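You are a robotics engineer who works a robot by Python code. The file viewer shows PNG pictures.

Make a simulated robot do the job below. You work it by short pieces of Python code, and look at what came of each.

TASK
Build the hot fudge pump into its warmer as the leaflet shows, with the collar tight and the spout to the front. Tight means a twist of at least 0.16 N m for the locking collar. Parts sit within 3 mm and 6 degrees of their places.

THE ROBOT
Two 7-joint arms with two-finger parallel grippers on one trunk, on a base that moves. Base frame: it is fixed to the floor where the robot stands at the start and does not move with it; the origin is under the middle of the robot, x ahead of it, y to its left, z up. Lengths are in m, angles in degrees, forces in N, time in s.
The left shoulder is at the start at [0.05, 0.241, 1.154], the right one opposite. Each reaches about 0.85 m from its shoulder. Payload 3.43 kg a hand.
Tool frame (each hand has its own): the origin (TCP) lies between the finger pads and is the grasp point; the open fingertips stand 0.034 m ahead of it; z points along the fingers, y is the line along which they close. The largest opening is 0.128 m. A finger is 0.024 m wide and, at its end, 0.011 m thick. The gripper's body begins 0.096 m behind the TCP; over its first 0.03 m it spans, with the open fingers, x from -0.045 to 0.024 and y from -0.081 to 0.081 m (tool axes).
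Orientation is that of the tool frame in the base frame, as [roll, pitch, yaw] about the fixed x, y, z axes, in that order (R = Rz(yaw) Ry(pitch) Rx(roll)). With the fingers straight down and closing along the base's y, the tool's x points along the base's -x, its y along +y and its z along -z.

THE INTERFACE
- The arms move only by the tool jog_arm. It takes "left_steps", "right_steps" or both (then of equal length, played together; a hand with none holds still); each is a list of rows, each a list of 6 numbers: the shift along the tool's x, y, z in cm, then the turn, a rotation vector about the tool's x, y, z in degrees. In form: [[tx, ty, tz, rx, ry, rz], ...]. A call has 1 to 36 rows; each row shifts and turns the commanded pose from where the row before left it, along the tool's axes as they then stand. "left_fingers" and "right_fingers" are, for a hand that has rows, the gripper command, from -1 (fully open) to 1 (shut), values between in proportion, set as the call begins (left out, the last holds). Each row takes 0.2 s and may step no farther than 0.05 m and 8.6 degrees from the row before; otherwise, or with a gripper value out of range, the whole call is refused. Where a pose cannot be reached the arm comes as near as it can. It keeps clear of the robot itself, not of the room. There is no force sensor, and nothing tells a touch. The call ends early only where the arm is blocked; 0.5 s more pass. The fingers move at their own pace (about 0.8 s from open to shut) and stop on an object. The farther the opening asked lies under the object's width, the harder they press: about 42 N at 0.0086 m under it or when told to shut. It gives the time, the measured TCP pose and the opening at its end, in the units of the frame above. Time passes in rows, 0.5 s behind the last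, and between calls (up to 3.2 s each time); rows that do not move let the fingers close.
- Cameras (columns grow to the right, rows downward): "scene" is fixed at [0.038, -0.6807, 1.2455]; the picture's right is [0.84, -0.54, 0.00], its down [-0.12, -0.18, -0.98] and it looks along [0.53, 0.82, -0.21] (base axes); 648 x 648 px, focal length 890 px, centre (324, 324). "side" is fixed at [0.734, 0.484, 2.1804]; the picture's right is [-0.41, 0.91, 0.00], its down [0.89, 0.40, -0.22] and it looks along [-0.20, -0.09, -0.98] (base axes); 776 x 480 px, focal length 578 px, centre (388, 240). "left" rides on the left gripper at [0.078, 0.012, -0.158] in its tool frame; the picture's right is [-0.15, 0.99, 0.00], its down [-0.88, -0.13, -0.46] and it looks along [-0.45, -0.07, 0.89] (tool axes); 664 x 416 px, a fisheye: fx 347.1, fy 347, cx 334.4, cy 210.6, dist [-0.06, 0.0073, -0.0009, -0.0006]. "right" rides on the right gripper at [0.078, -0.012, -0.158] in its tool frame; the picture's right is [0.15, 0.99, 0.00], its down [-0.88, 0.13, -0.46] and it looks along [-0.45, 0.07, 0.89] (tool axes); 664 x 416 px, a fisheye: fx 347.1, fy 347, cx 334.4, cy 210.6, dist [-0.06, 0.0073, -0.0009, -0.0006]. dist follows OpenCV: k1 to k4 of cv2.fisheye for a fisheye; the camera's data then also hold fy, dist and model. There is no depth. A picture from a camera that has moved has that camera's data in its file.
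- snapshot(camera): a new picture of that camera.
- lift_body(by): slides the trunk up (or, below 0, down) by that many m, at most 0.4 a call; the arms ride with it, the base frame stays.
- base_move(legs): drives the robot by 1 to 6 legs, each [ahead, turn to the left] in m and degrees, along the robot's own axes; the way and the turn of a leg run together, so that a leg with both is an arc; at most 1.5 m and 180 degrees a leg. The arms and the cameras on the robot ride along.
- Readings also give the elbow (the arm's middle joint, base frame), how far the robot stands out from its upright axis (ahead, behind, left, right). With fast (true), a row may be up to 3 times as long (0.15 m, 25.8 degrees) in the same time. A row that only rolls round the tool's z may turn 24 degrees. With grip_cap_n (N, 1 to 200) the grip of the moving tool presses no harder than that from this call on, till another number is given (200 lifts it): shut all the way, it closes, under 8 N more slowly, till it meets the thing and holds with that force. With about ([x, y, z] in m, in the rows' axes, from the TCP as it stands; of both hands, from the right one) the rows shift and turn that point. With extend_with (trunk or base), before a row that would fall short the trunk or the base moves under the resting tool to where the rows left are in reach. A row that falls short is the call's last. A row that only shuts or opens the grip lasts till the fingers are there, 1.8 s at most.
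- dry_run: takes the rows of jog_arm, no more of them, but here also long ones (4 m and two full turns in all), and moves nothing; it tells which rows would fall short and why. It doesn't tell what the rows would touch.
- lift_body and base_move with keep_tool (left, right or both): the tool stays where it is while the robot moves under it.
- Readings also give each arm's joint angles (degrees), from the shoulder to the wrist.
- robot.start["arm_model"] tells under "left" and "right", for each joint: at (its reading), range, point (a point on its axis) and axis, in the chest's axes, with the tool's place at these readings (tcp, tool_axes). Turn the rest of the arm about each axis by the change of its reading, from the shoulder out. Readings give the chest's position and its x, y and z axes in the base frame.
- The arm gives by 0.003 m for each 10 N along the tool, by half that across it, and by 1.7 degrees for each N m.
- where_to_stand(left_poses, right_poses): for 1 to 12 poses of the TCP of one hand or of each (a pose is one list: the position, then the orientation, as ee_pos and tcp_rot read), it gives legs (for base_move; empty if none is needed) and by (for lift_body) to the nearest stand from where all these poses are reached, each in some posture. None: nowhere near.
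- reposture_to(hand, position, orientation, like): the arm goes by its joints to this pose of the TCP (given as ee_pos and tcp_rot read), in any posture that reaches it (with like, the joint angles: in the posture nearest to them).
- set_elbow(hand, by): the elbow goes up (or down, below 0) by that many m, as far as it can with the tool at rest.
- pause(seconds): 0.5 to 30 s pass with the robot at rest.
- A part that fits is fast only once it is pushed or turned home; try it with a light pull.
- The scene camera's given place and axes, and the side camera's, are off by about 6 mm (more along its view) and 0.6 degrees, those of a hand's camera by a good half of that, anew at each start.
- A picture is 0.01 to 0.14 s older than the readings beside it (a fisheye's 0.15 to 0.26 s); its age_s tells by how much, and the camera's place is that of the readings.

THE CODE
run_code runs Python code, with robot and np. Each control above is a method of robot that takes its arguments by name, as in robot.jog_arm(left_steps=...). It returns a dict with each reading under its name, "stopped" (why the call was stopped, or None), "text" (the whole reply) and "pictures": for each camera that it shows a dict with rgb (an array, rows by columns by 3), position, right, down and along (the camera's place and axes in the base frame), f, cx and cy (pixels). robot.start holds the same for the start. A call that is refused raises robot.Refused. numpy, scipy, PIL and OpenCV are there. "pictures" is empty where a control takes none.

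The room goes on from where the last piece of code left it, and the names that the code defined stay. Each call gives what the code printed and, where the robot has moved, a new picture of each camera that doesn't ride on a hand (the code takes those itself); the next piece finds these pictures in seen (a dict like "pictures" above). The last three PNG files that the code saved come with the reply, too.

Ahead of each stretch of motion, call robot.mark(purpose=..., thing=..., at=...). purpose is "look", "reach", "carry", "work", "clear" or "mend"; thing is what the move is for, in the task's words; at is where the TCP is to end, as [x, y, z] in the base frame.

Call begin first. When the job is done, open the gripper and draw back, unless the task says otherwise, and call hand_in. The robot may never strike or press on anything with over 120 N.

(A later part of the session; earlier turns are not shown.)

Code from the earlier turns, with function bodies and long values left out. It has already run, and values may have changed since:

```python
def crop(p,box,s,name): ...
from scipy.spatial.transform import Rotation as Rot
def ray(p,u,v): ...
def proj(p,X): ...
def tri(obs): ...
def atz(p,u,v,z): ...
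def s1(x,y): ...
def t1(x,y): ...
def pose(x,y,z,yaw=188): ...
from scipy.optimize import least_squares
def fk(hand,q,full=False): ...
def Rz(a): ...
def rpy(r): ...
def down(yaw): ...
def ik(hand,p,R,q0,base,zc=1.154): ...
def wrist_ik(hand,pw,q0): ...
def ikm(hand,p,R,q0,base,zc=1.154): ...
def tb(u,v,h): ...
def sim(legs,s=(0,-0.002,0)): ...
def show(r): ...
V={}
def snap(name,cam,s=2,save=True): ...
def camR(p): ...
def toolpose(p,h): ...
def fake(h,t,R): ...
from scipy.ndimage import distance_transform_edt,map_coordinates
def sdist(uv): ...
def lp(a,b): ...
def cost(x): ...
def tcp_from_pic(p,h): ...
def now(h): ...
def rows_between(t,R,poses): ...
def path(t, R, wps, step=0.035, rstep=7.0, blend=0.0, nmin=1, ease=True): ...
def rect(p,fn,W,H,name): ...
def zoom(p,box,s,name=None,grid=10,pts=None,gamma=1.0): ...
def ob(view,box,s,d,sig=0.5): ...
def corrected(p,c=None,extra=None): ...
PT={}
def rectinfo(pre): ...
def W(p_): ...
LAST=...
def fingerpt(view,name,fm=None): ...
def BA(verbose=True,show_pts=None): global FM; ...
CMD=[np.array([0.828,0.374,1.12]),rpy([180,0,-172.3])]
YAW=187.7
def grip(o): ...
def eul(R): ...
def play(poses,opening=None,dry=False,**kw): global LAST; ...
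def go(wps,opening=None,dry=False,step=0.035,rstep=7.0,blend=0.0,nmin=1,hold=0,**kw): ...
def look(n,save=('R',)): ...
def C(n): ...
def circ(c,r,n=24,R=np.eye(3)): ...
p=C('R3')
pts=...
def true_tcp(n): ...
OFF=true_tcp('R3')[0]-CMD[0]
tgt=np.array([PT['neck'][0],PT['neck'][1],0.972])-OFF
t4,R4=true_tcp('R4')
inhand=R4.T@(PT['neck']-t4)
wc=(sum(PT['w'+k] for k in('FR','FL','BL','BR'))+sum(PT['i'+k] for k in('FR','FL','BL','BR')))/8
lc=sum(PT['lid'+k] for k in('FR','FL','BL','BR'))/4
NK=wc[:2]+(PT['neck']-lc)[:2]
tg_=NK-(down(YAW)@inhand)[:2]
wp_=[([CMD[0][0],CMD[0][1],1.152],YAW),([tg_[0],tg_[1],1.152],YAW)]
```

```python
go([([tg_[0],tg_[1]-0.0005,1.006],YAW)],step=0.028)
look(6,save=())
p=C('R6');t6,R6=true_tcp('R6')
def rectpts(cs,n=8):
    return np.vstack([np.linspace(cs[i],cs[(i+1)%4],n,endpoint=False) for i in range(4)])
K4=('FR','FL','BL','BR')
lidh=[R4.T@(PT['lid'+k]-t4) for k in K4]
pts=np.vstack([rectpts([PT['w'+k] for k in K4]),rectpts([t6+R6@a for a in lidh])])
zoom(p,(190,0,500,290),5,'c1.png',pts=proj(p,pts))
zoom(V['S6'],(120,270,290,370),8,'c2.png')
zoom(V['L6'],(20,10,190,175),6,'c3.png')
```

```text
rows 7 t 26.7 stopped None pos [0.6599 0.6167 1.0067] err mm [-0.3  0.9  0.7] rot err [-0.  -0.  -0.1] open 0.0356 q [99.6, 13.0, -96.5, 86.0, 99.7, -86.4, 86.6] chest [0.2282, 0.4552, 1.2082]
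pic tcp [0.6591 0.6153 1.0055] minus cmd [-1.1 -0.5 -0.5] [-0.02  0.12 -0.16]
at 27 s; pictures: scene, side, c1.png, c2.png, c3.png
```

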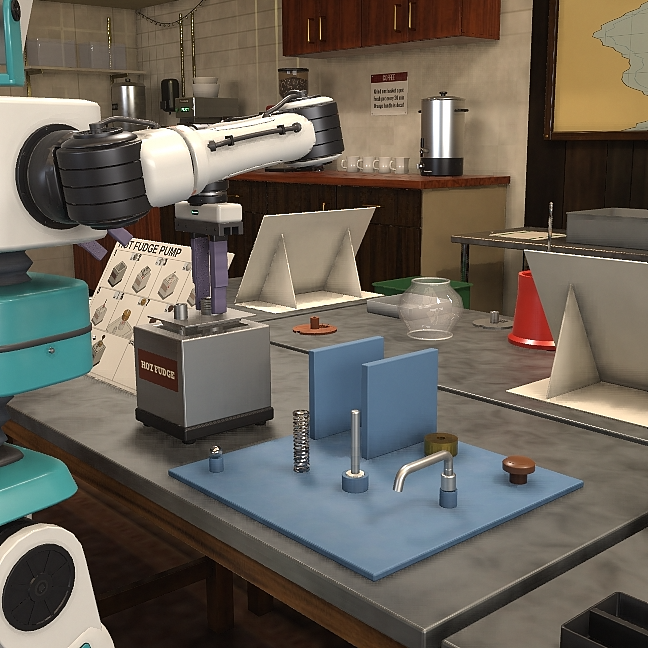

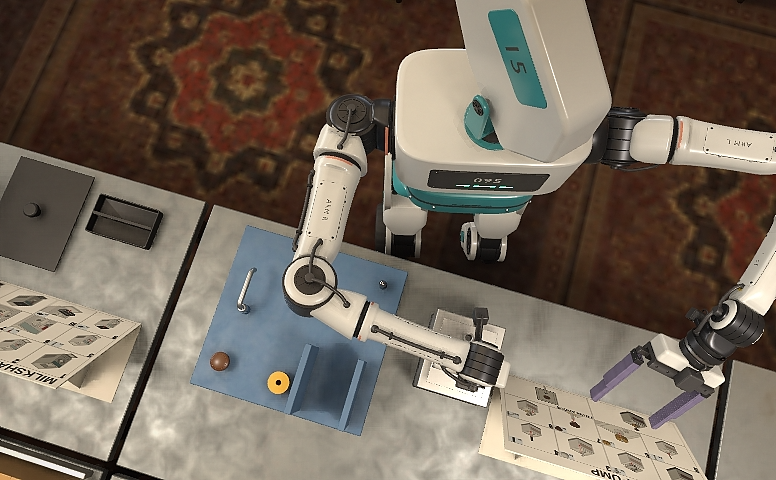

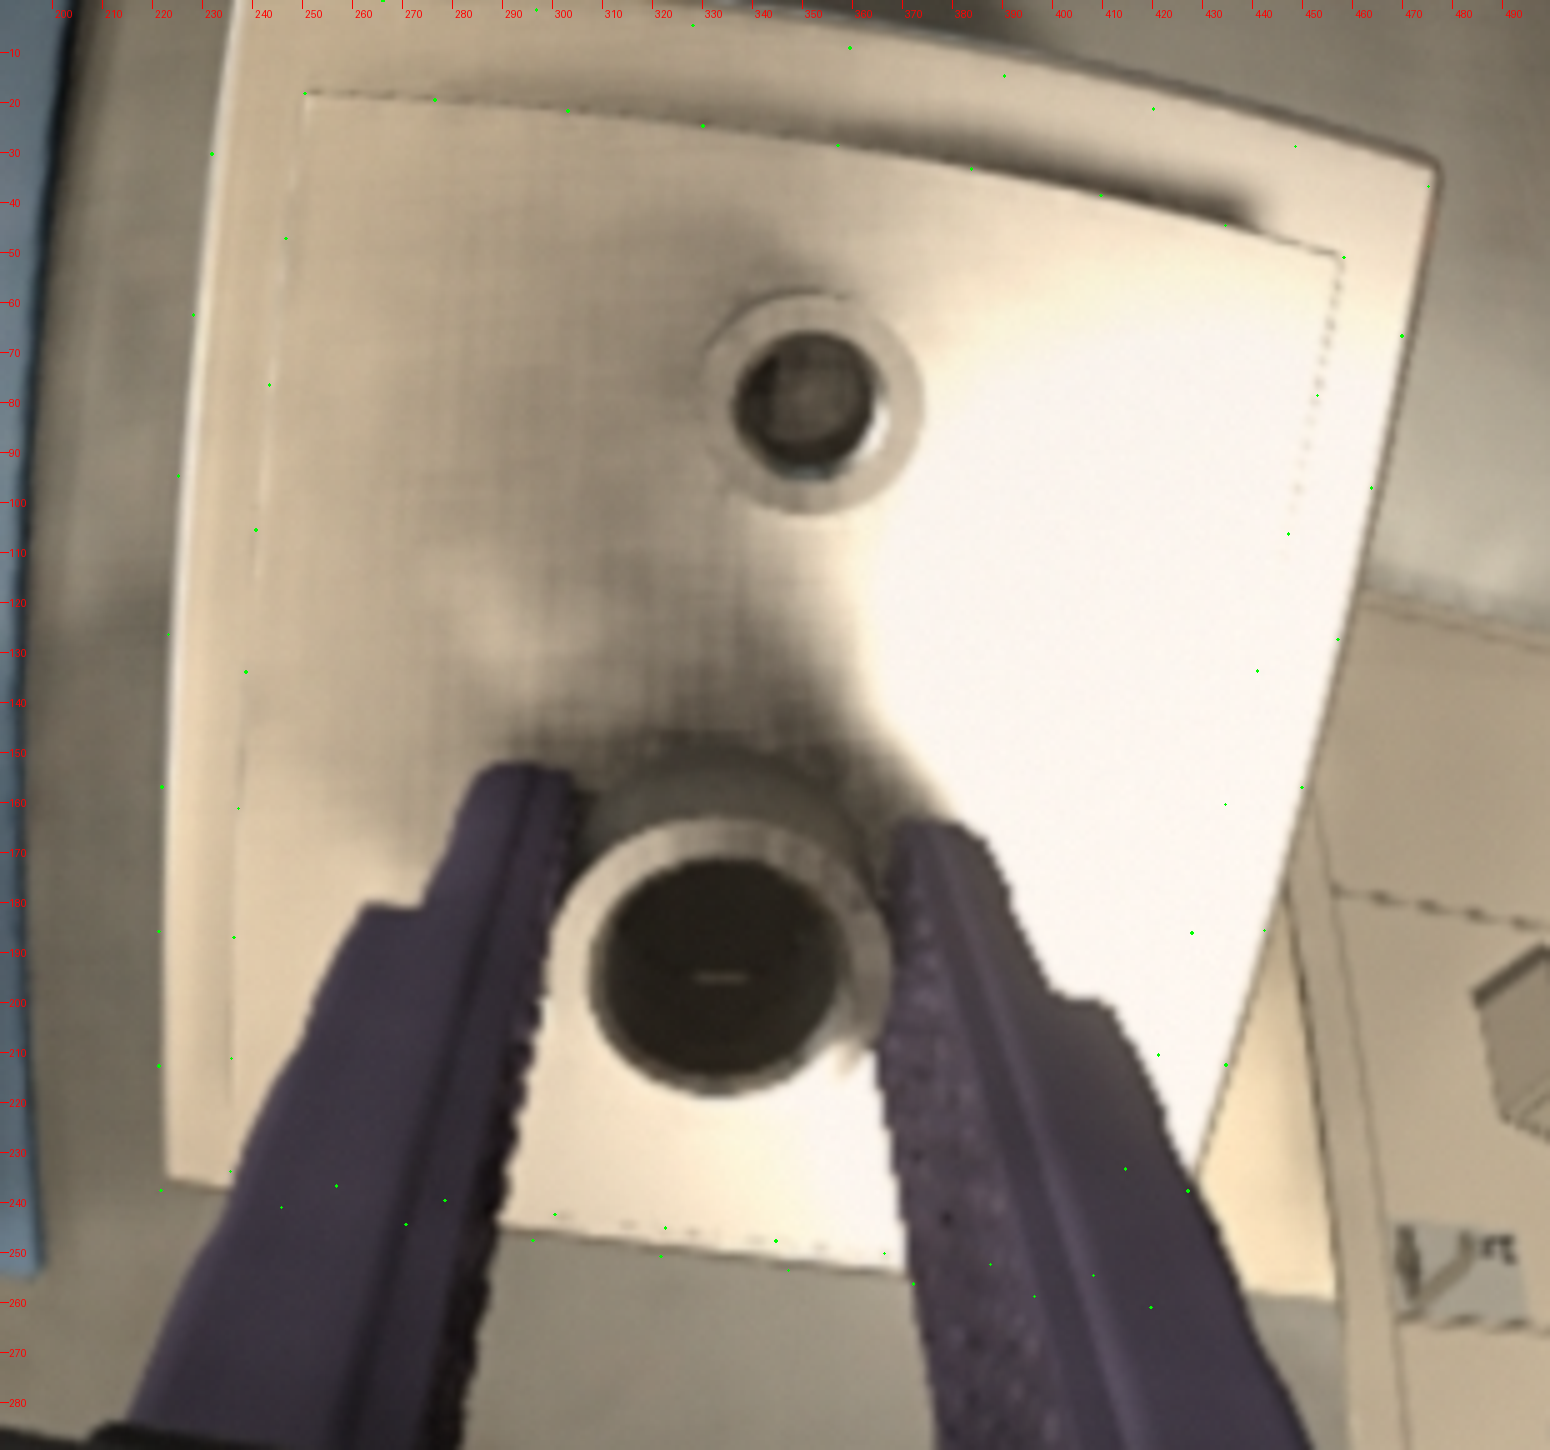

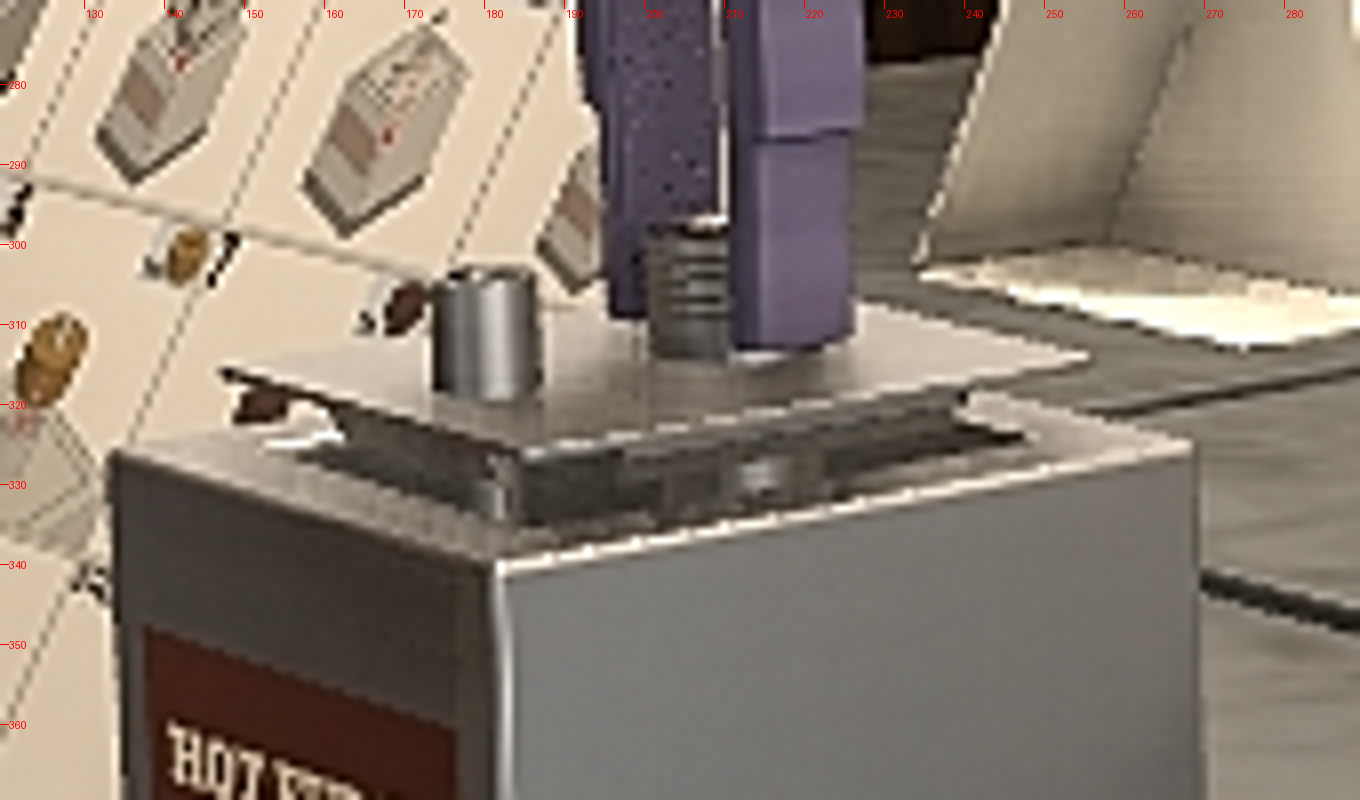

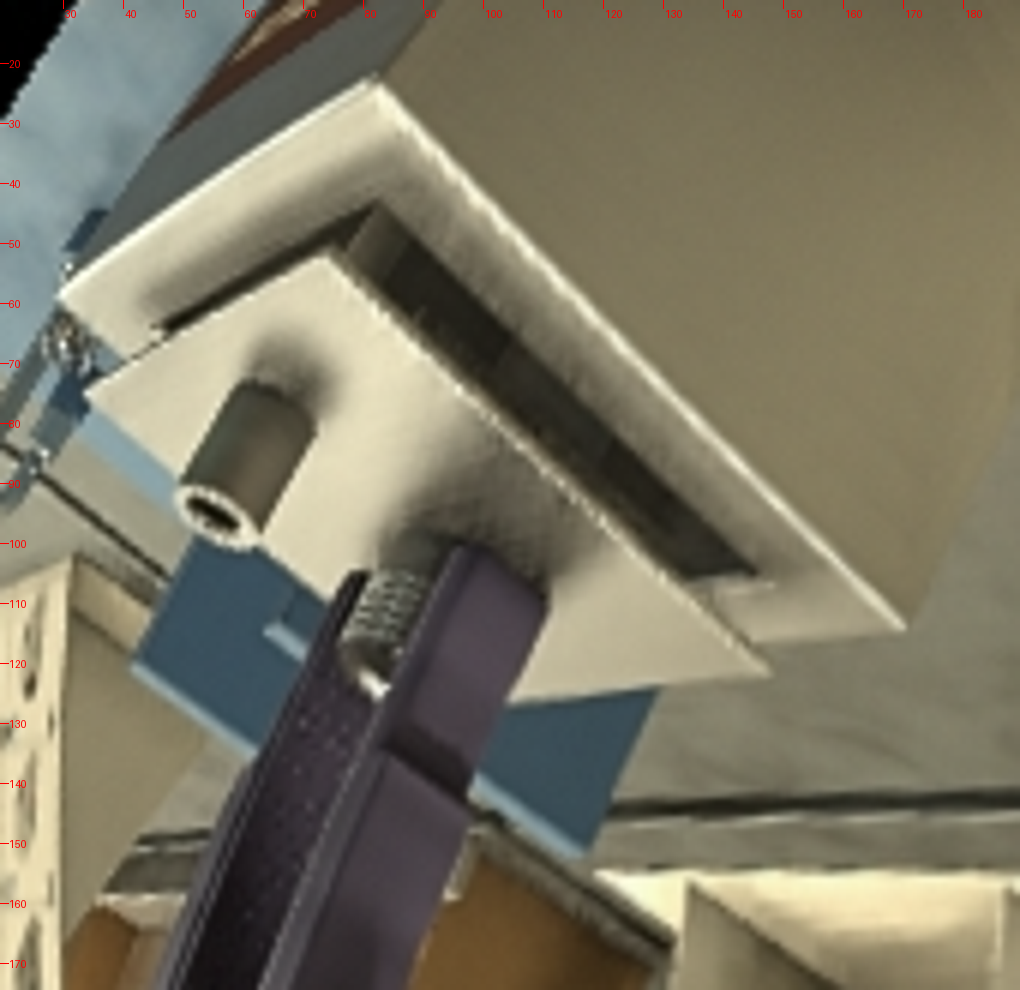

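```python
from scipy.ndimage import gaussian_filter
def edge_meas(p,uv,nrm,rng_=4,pol=0,sig=0.6,chan=None):
    g=p['rgb'].astype(float)
    g=g.mean(2) if chan is None else g@np.array(chan,float)
    g=gaussian_filter(g,sig);s=np.arange(-rng_,rng_+.01,0.1);out=[];st=[]
    for a,n in zip(uv,nrm):
        tt=np.array([-n[1],n[0]])
        prof=np.mean([map_coordinates(g,[a[1]+s*n[1]+k*tt[1],a[0]+s*n[0]+k*tt[0]],order=3,prefilter=False,mode='nearest') for k in(-1,0,1)],0)
        d=np.gradient(prof,0.1);d=np.abs(d) if pol==0 else pol*d
        i=np.argmax(d);out.append(s[i]);st.append(d[i] if 0<i<len(s)-1 else 0)
    return np.array(out),np.array(st)
def normals(p,X,Tn,Out):
    uv=proj(p,X);t=proj(p,X+Tn*1e-4)-uv;n=np.c_[t[:,1],-t[:,0]];n/=np.linalg.norm(n,axis=1)[:,None]
    o=proj(p,X+Out*1e-4)-uv;n*=np.sign((n*o).sum(1))[:,None];return uv,n
def rectmodel(c,su,sv,yaw,n=14):
    R=Rz(yaw);X=[];Tn=[];O=[]
    for ax,s in((0,1),(0,-1),(1,1),(1,-1)):
        for a in np.linspace(-.46,.46,n):
            q=np.zeros(3);q[ax]=s*(su,sv)[ax]/2;q[1-ax]=a*(su,sv)[1-ax];X.append(c+R@q);Tn.append(R[:,1-ax]);O.append(s*R[:,ax])
    return np.array(X),np.array(Tn),np.array(O)
p=C('R6');c0=wc.copy()
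X,Tn,O=rectmodel(c0,0.1666,0.1488,7.8,24);uv,n=normals(p,X,Tn,O)
d,st=edge_meas(p,uv,n,5,pol=-1)
rgb=p['rgb'].astype(int)
def vis(a): 
    u,v=np.round(a).astype(int)
    if v<5 or v>405: return False
    w=rgb[v-5:v+6,u-5:u+6];return not((w[...,2]>w[...,1]+2)&(w[...,0]>=w[...,1])&(w[...,0]<120)).any()
ok=np.array([vis(a) for a in uv])&(st>6);tgtuv=uv+n*d[:,None]
def f(x):
    X,_,_=rectmodel(c0+[x[0],x[1],0],0.1666+x[3],0.1488+x[4],7.8+x[2],24);return np.r_[((proj(p,X)-tgtuv)*n).sum(1)[ok]]
s=least_squares(f,np.zeros(5),loss='soft_l1',f_scale=0.3);print(s.x,ok.sum(),np.abs(s.fun).mean())
wc6=c0+[s.x[0],s.x[1],0]
lc6=t6+R6@np.mean(lidh,0);print('warmer-lid mm',(wc6-lc6)*1000)
ob('R6',(190,0),5,dict(wBR=(166,1176),wFL=(1440,162)),0.7)
```

```text
[-0.0022 -0.0001  0.0182  0.     -0.0006] 69 0.12492587483306541
warmer-lid mm [ -0.9847   0.86   -18.8021]
at 27 s; pictures: none, as the robot has not moved
```

```python
c=CMD[0]+[-0.001,0.0008,0]
go([([c[0],c[1],1.001],YAW),([c[0],c[1],0.9882],YAW)],step=0.007)
look(7,save=())
zoom(V['R7'],(190,0,500,290),4,'c1.png')
zoom(V['S7'],(120,270,290,370),8,'c2.png')
zoom(V['L7'],(20,10,190,175),6,'c3.png')
```

```text
rows 4 t 27.8 stopped None pos [0.66   0.6155 0.9921] err mm [ 0.8 -1.1  3.9] rot err [-0.01  0.1  -0.1 ] open 0.0356 q [98.0, 12.8, -97.2, 86.1, 98.3, -85.2, 86.8] chest [0.2258, 0.4538, 1.2075]
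pic tcp [0.6599 0.6172 0.9915] minus cmd [0.8 0.7 3.3] [-0.01  0.16 -0.13]
at 28 s; pictures: scene, side, c1.png, c2.png, c3.png
```

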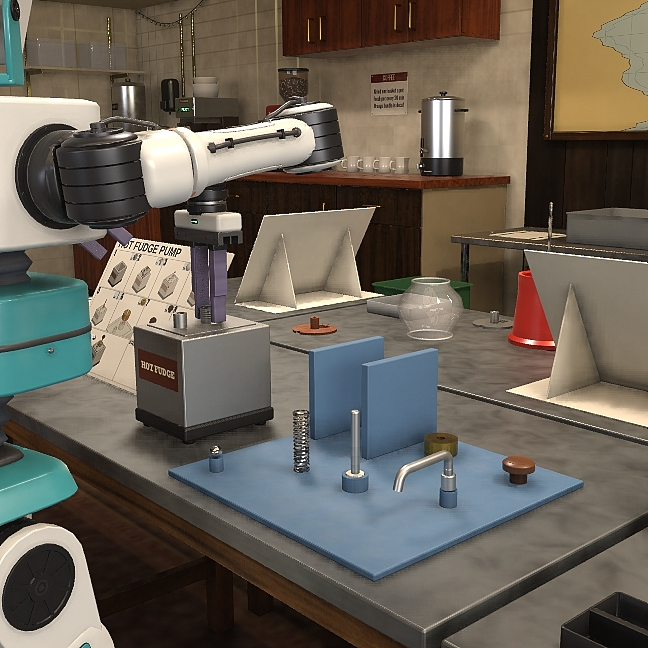

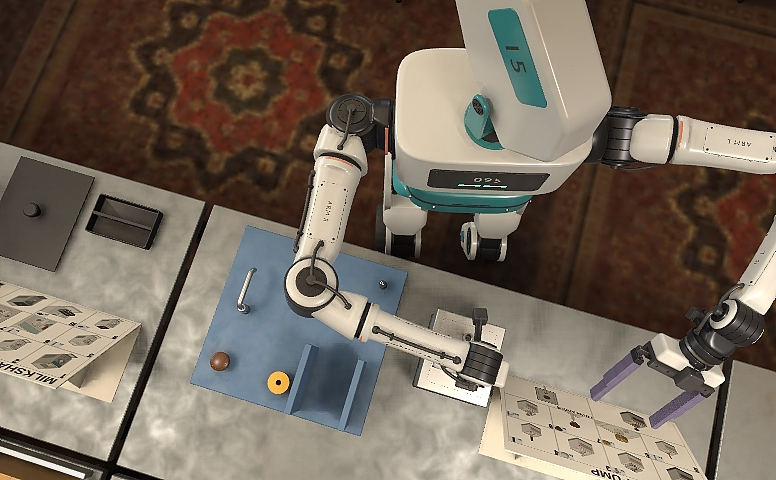

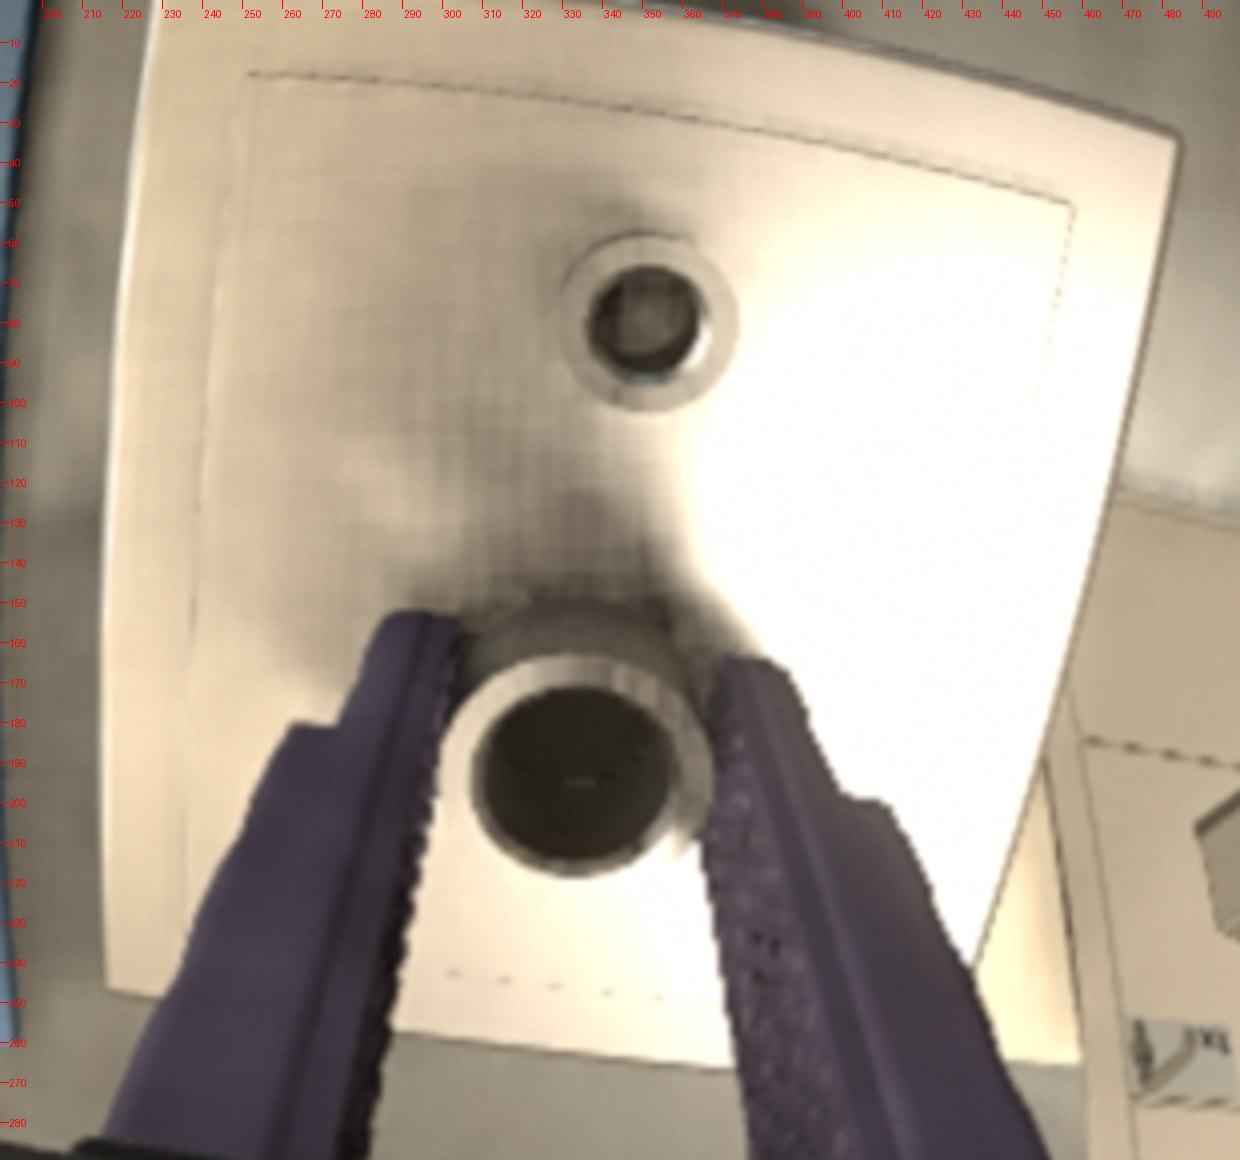

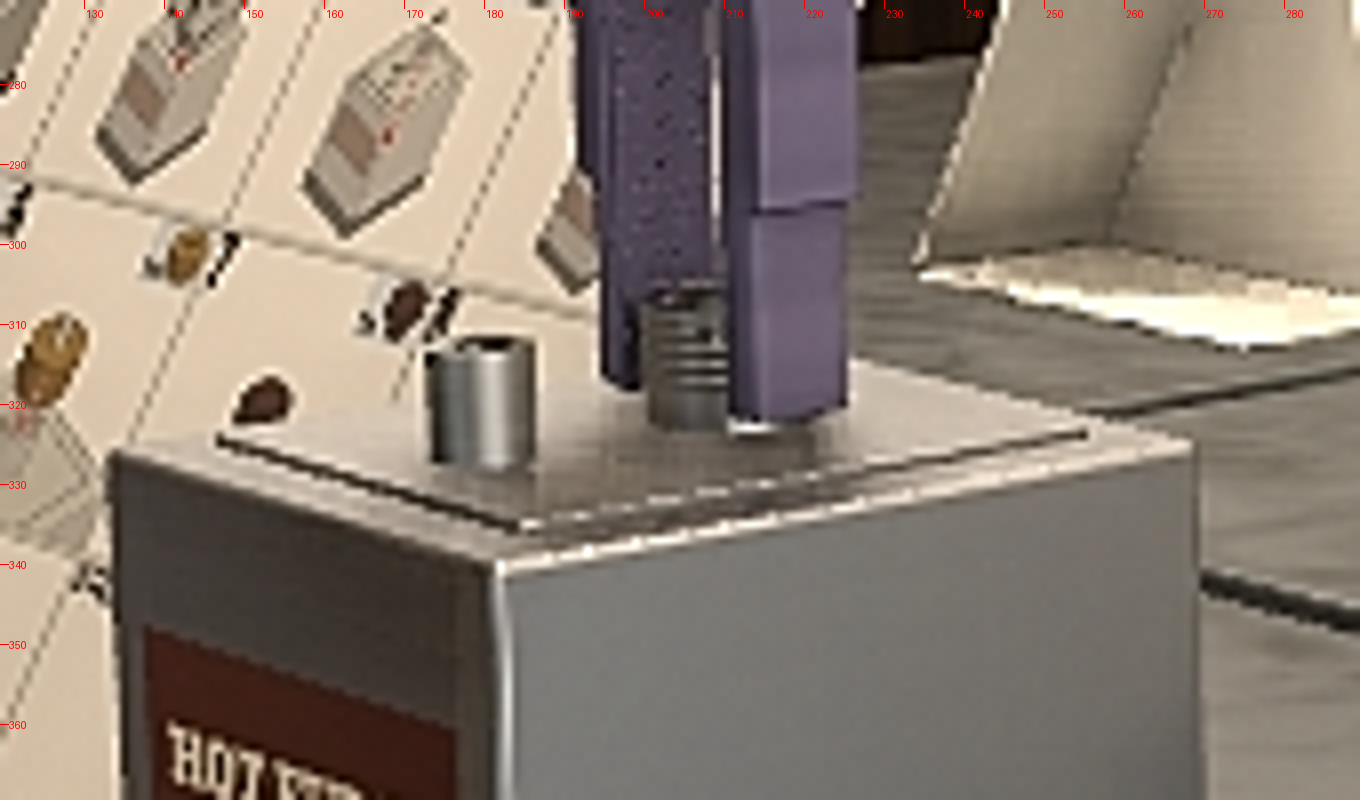

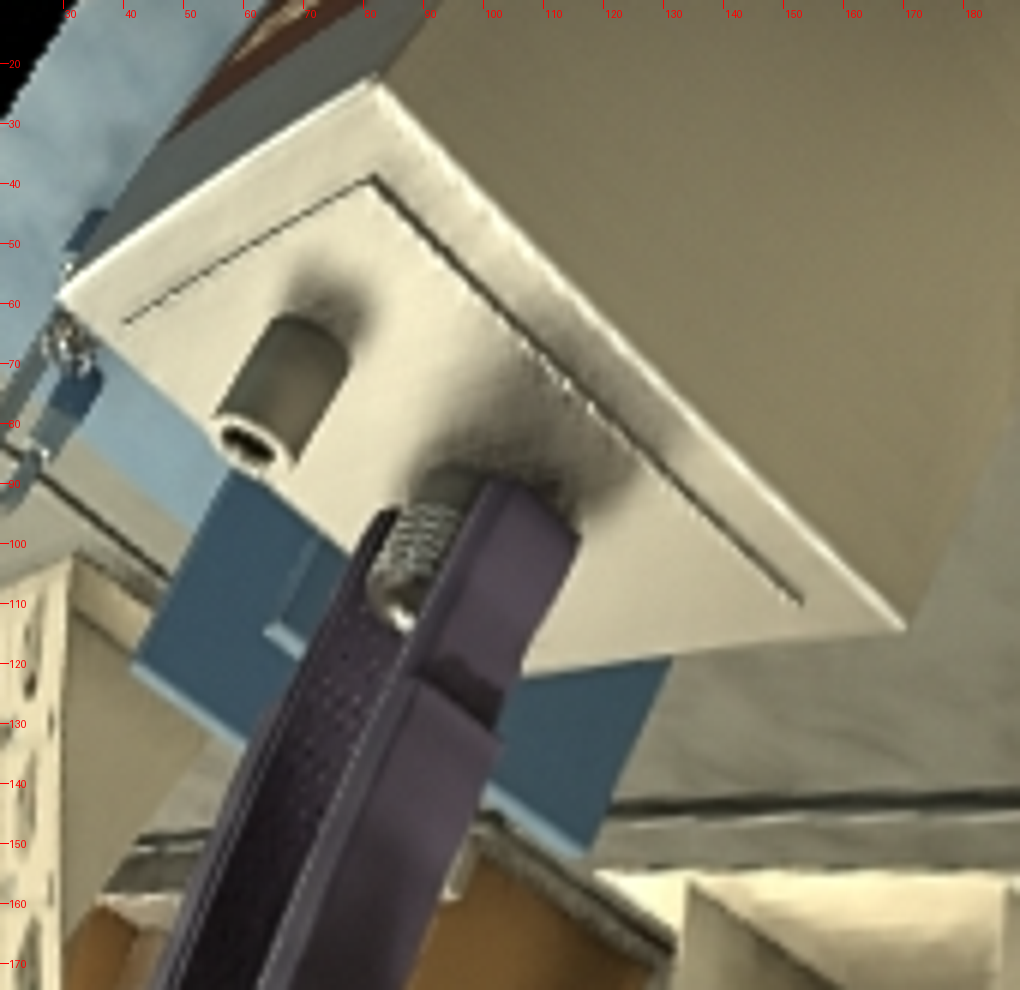

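```python
ob('L7',(20,10),6,dict(wFL=(376,78),wFR=(56,297),wBL=(908,630),l2FL=(372,181),l2FR=(122,324),l2BL=(801,606),outlet2=(246,443)),0.4)
ob('S7',(120,270),8,dict(l2FL=(216,436),l2FR=(523,523),l2BR=(1090,430),outlet2=(481,344)),0.4)
ob('R7',(190,0),4,dict(l2FR=(246,74),l2FL=(1073,204),outlet2=(647,323),wBR=(106,987),wFL=(1184,137),neck2=(575,781)),0.5)
BA(show_pts=['l2FL','l2FR','l2BL','l2BR','outlet2','wFL','wFR','wBL','wBR','iFL','iFR','iBL','iBR','outlet','lidFL'])
print(true_tcp('R7')[0],true_tcp('R6')[0])
def multi(cam,n=8):
    return np.mean([robot.snapshot(camera=cam)['pictures'][cam]['rgb'].astype(float) for i in range(n)],0).round().astype(np.uint8)
q=dict(V['L7']);q['rgb']=multi('left');zoom(q,(70,15,175,125),11,'c1.png')
q=dict(V['S7']);q['rgb']=multi('scene');zoom(q,(130,305,275,350),11,'c2.png')
zoom(V['S0'],(130,305,275,350),11,'c3.png')
```

```text
scene [ -5.6  -0.3 -15.8] [0.48 0.46 0.46] sd [1.2 1.5 2.2] [0.05 0.05 0.1 ]
side [ 0.2 -1.3 -8.8] [ 0.06  0.12 -0.04] sd [3.  3.2 2.5] [0.15 0.13 0.09]
left [0.  1.2 8.1] [ 0.    0.11 -0.12] sd [0.7 0.9 1.2] [0.15 0.1  0.11]
right [-0.2  1.6  6.7] [-0.09  0.22  0.09] sd [0.4 0.8 1.1] [0.13 0.11 0.07]
finger [ 0.4 -0.4  1.1 -1. ] [0.5 0.1 0.2 1.3]
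iBL [0.6951 0.6736 0.9506] [0.8 0.8 1.3]
iBR [0.7091 0.5725 0.9497] [0.8 0.7 1.3]
iFL [0.5731 0.6561 0.9498] [0.9 0.8 1.2]
iFR [0.5875 0.555  0.9499] [0.9 0.8 1.3]
l2FL [0.5663 0.6623 0.953 ] [0.7 0.6 1.2]
l2FR [0.5819 0.5471 0.9526] [0.7 0.6 1.3]
lidFL [0.7403 0.424  0.9352] [0.6 0.4 1.3]
outlet [0.7757 0.3699 0.9585] [0.6 0.4 1.3]
outlet2 [0.6016 0.6083 0.9767] [0.7 0.5 1.2]
wBL [0.7136 0.6996 0.9499] [0.8 0.6 1.2]
wBR [0.734  0.5518 0.9499] [0.7 0.5 1.2]
wFL [0.5481 0.6768 0.9496] [0.7 0.6 1.1]
wFR [0.5686 0.5291 0.9504] [0.8 0.7 1.2]
cost 75.85429497716108 376 [('L1', 'matFL', [-0.6, 1.0]), ('L1', '@left+-', [1.4, -0.4]), ('L1', '@left++', [-1.1, -0.2]), ('L2', 'wBR', [-0.5, -1.0]), ('L2', 'lidFR', [0.2, -1.1]), ('L3', 'lidFL', [1.3, 0.1]), ('L3', 'iBR', [0.7, 1.1]), ('R1', 'lidFR', [-1.3, 0.0]), ('R1', 'matFL', [0.6, -1.0]), ('R6', 'wFL', [-0.2, 1.2]), ('S0', 'matFR', [-1.0, 0.2])]
[0.66   0.6164 0.9911] [0.6608 0.6156 1.0058]
at 28 s; pictures: c1.png, c2.png, c3.png
```

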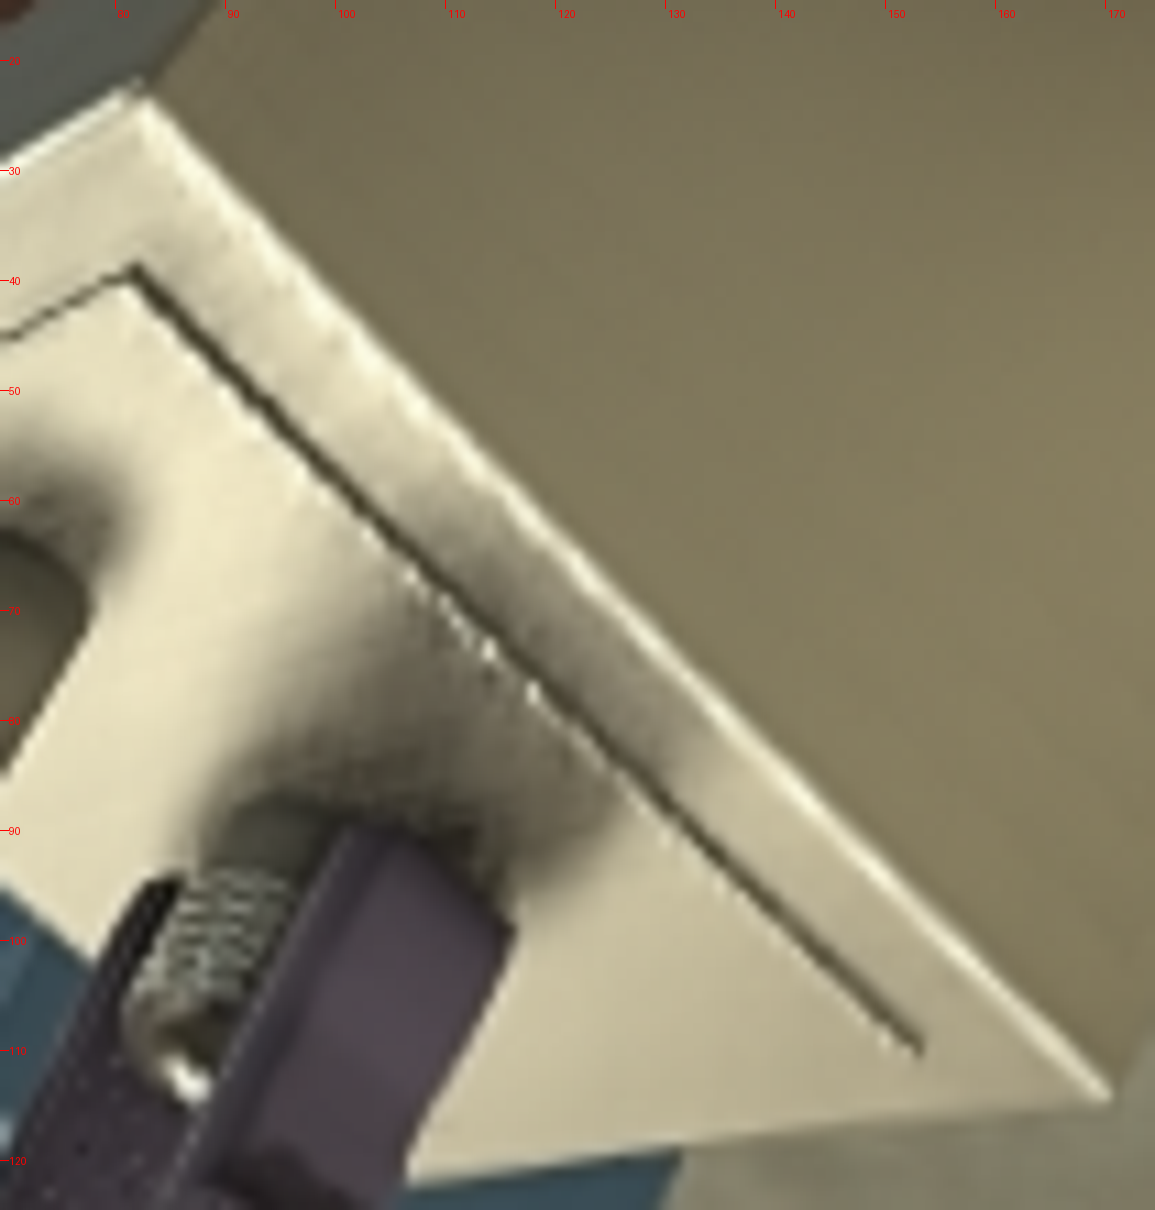

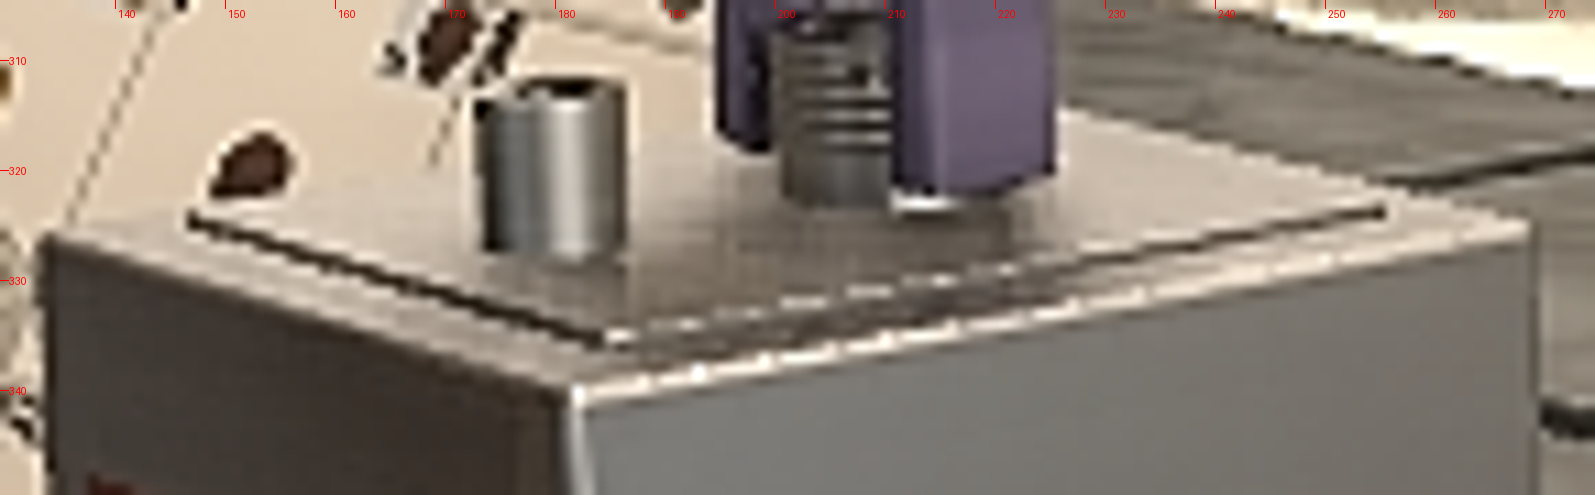

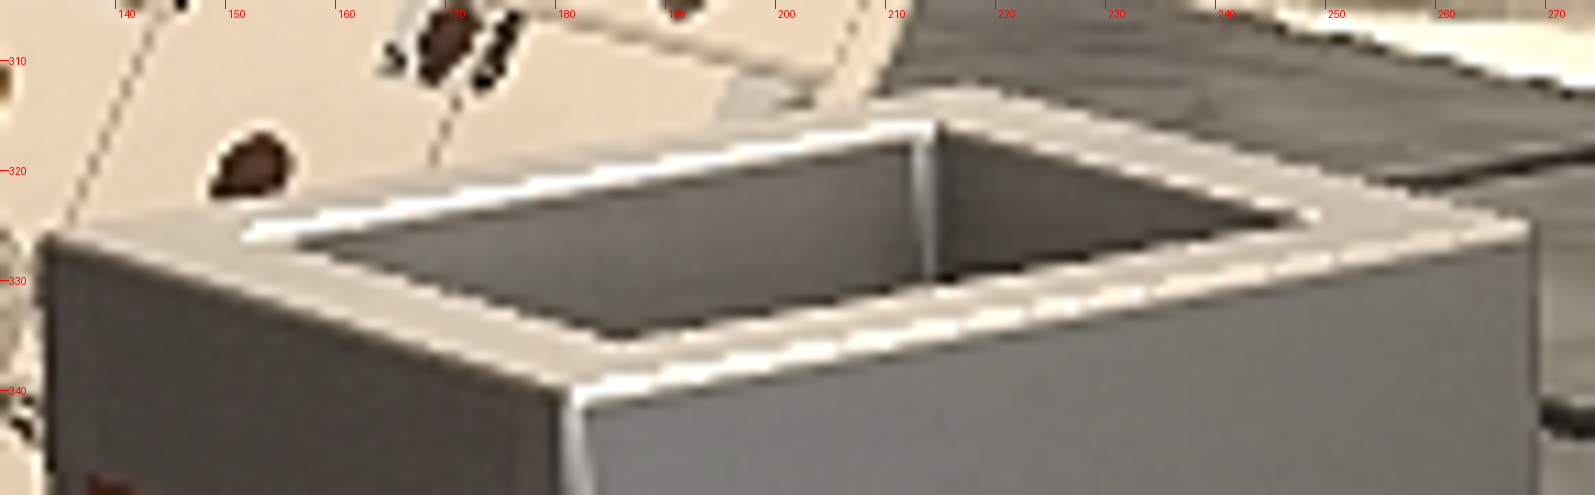

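```python
c=CMD[0].copy();b=PT['ball']
wp_=[([c[0],c[1],1.04],YAW),([0.575,0.45,1.03],YAW),([b[0],b[1],0.96],YAW),([b[0],b[1],0.89],YAW)]
go(wp_+[([b[0],b[1],0.848],YAW)],dry=True,blend=0.025)
robot.mark(purpose='clear',thing='pump body',at=[float(c[0]),float(c[1]),1.04])
play([(c+[0,0,0.003],CMD[1])]*3,opening=0.052)
print(LAST['right_opening'])
```

```text
14 every row is in reach
rows 3 t 28.4 stopped None pos [0.6596 0.6173 0.9913] err mm [0.4 0.7 0.1] rot err [-0.01  0.1  -0.1 ] open 0.0516 q [98.1, 13.0, -97.2, 86.4, 98.3, -85.2, 87.0] chest [0.2262, 0.454, 1.2072]
0.0516
at 28 s; pictures: scene, side
```

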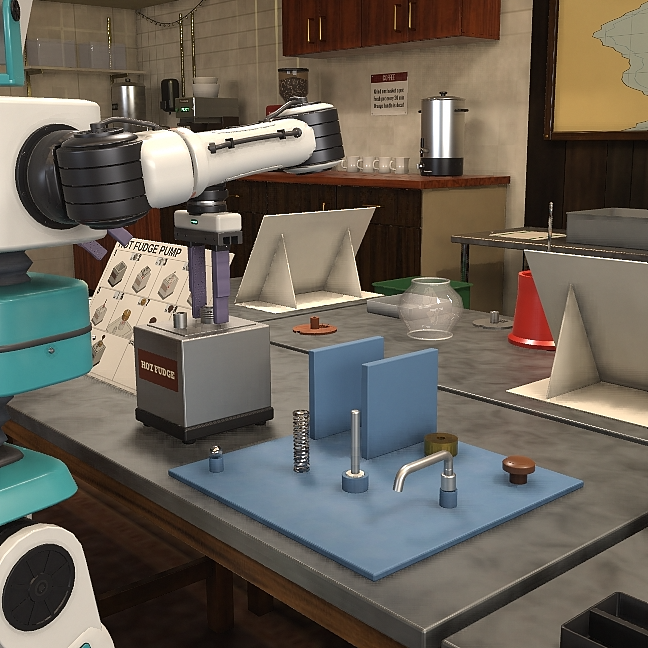

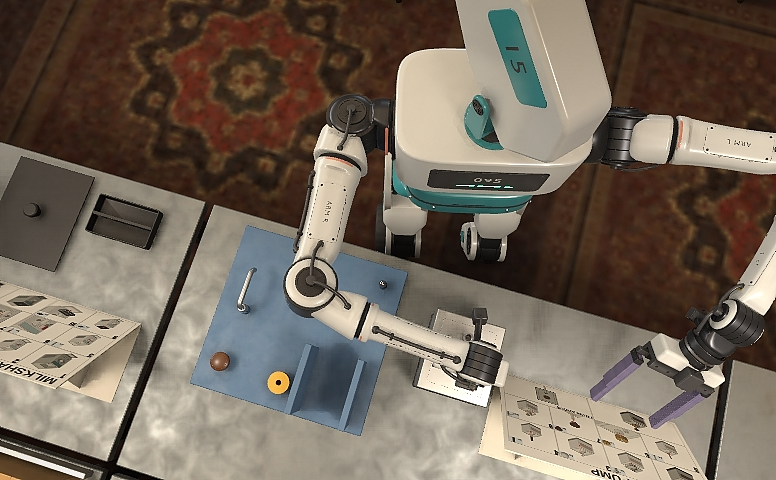

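```python
look(8,save=())
c=CMD[0].copy();YB=203
robot.mark(purpose='reach',thing='ball',at=[float(b[0]),float(b[1]),0.849])
wp_=[([c[0],c[1],1.04],YAW),([0.58,0.45,1.03],196),([b[0],b[1],0.96],YB),([b[0],b[1],0.89],YB)]
go(wp_,blend=0.025,opening=0.045)
look(9,save=('R',))
zoom(V['R9'],(270,100,400,220),9,'c1.png')
zoom(V['S9'],(180,400,260,490),11,'c2.png')
```

```text
pic tcp [0.6596 0.6155 0.9899] minus cmd [ 0.4 -1.1 -1.3] [-0.08  0.11 -0.13]
rows 13 t 31.5 stopped None pos [0.5494 0.3894 0.8908] err mm [-0.5  0.4  0.8] rot err [ 0.32  0.02 -0.1 ] open 0.0446 q [88.8, 52.0, -109.3, 140.2, 73.7, -77.5, 89.2] chest [0.2259, 0.4539, 1.2074]
pic tcp [0.5478 0.3891 0.8915] minus cmd [-2.1  0.   1.5] [ 0.28  0.1  -0.03]
at 31 s; pictures: scene, side, R9.png, c1.png, c2.png
```

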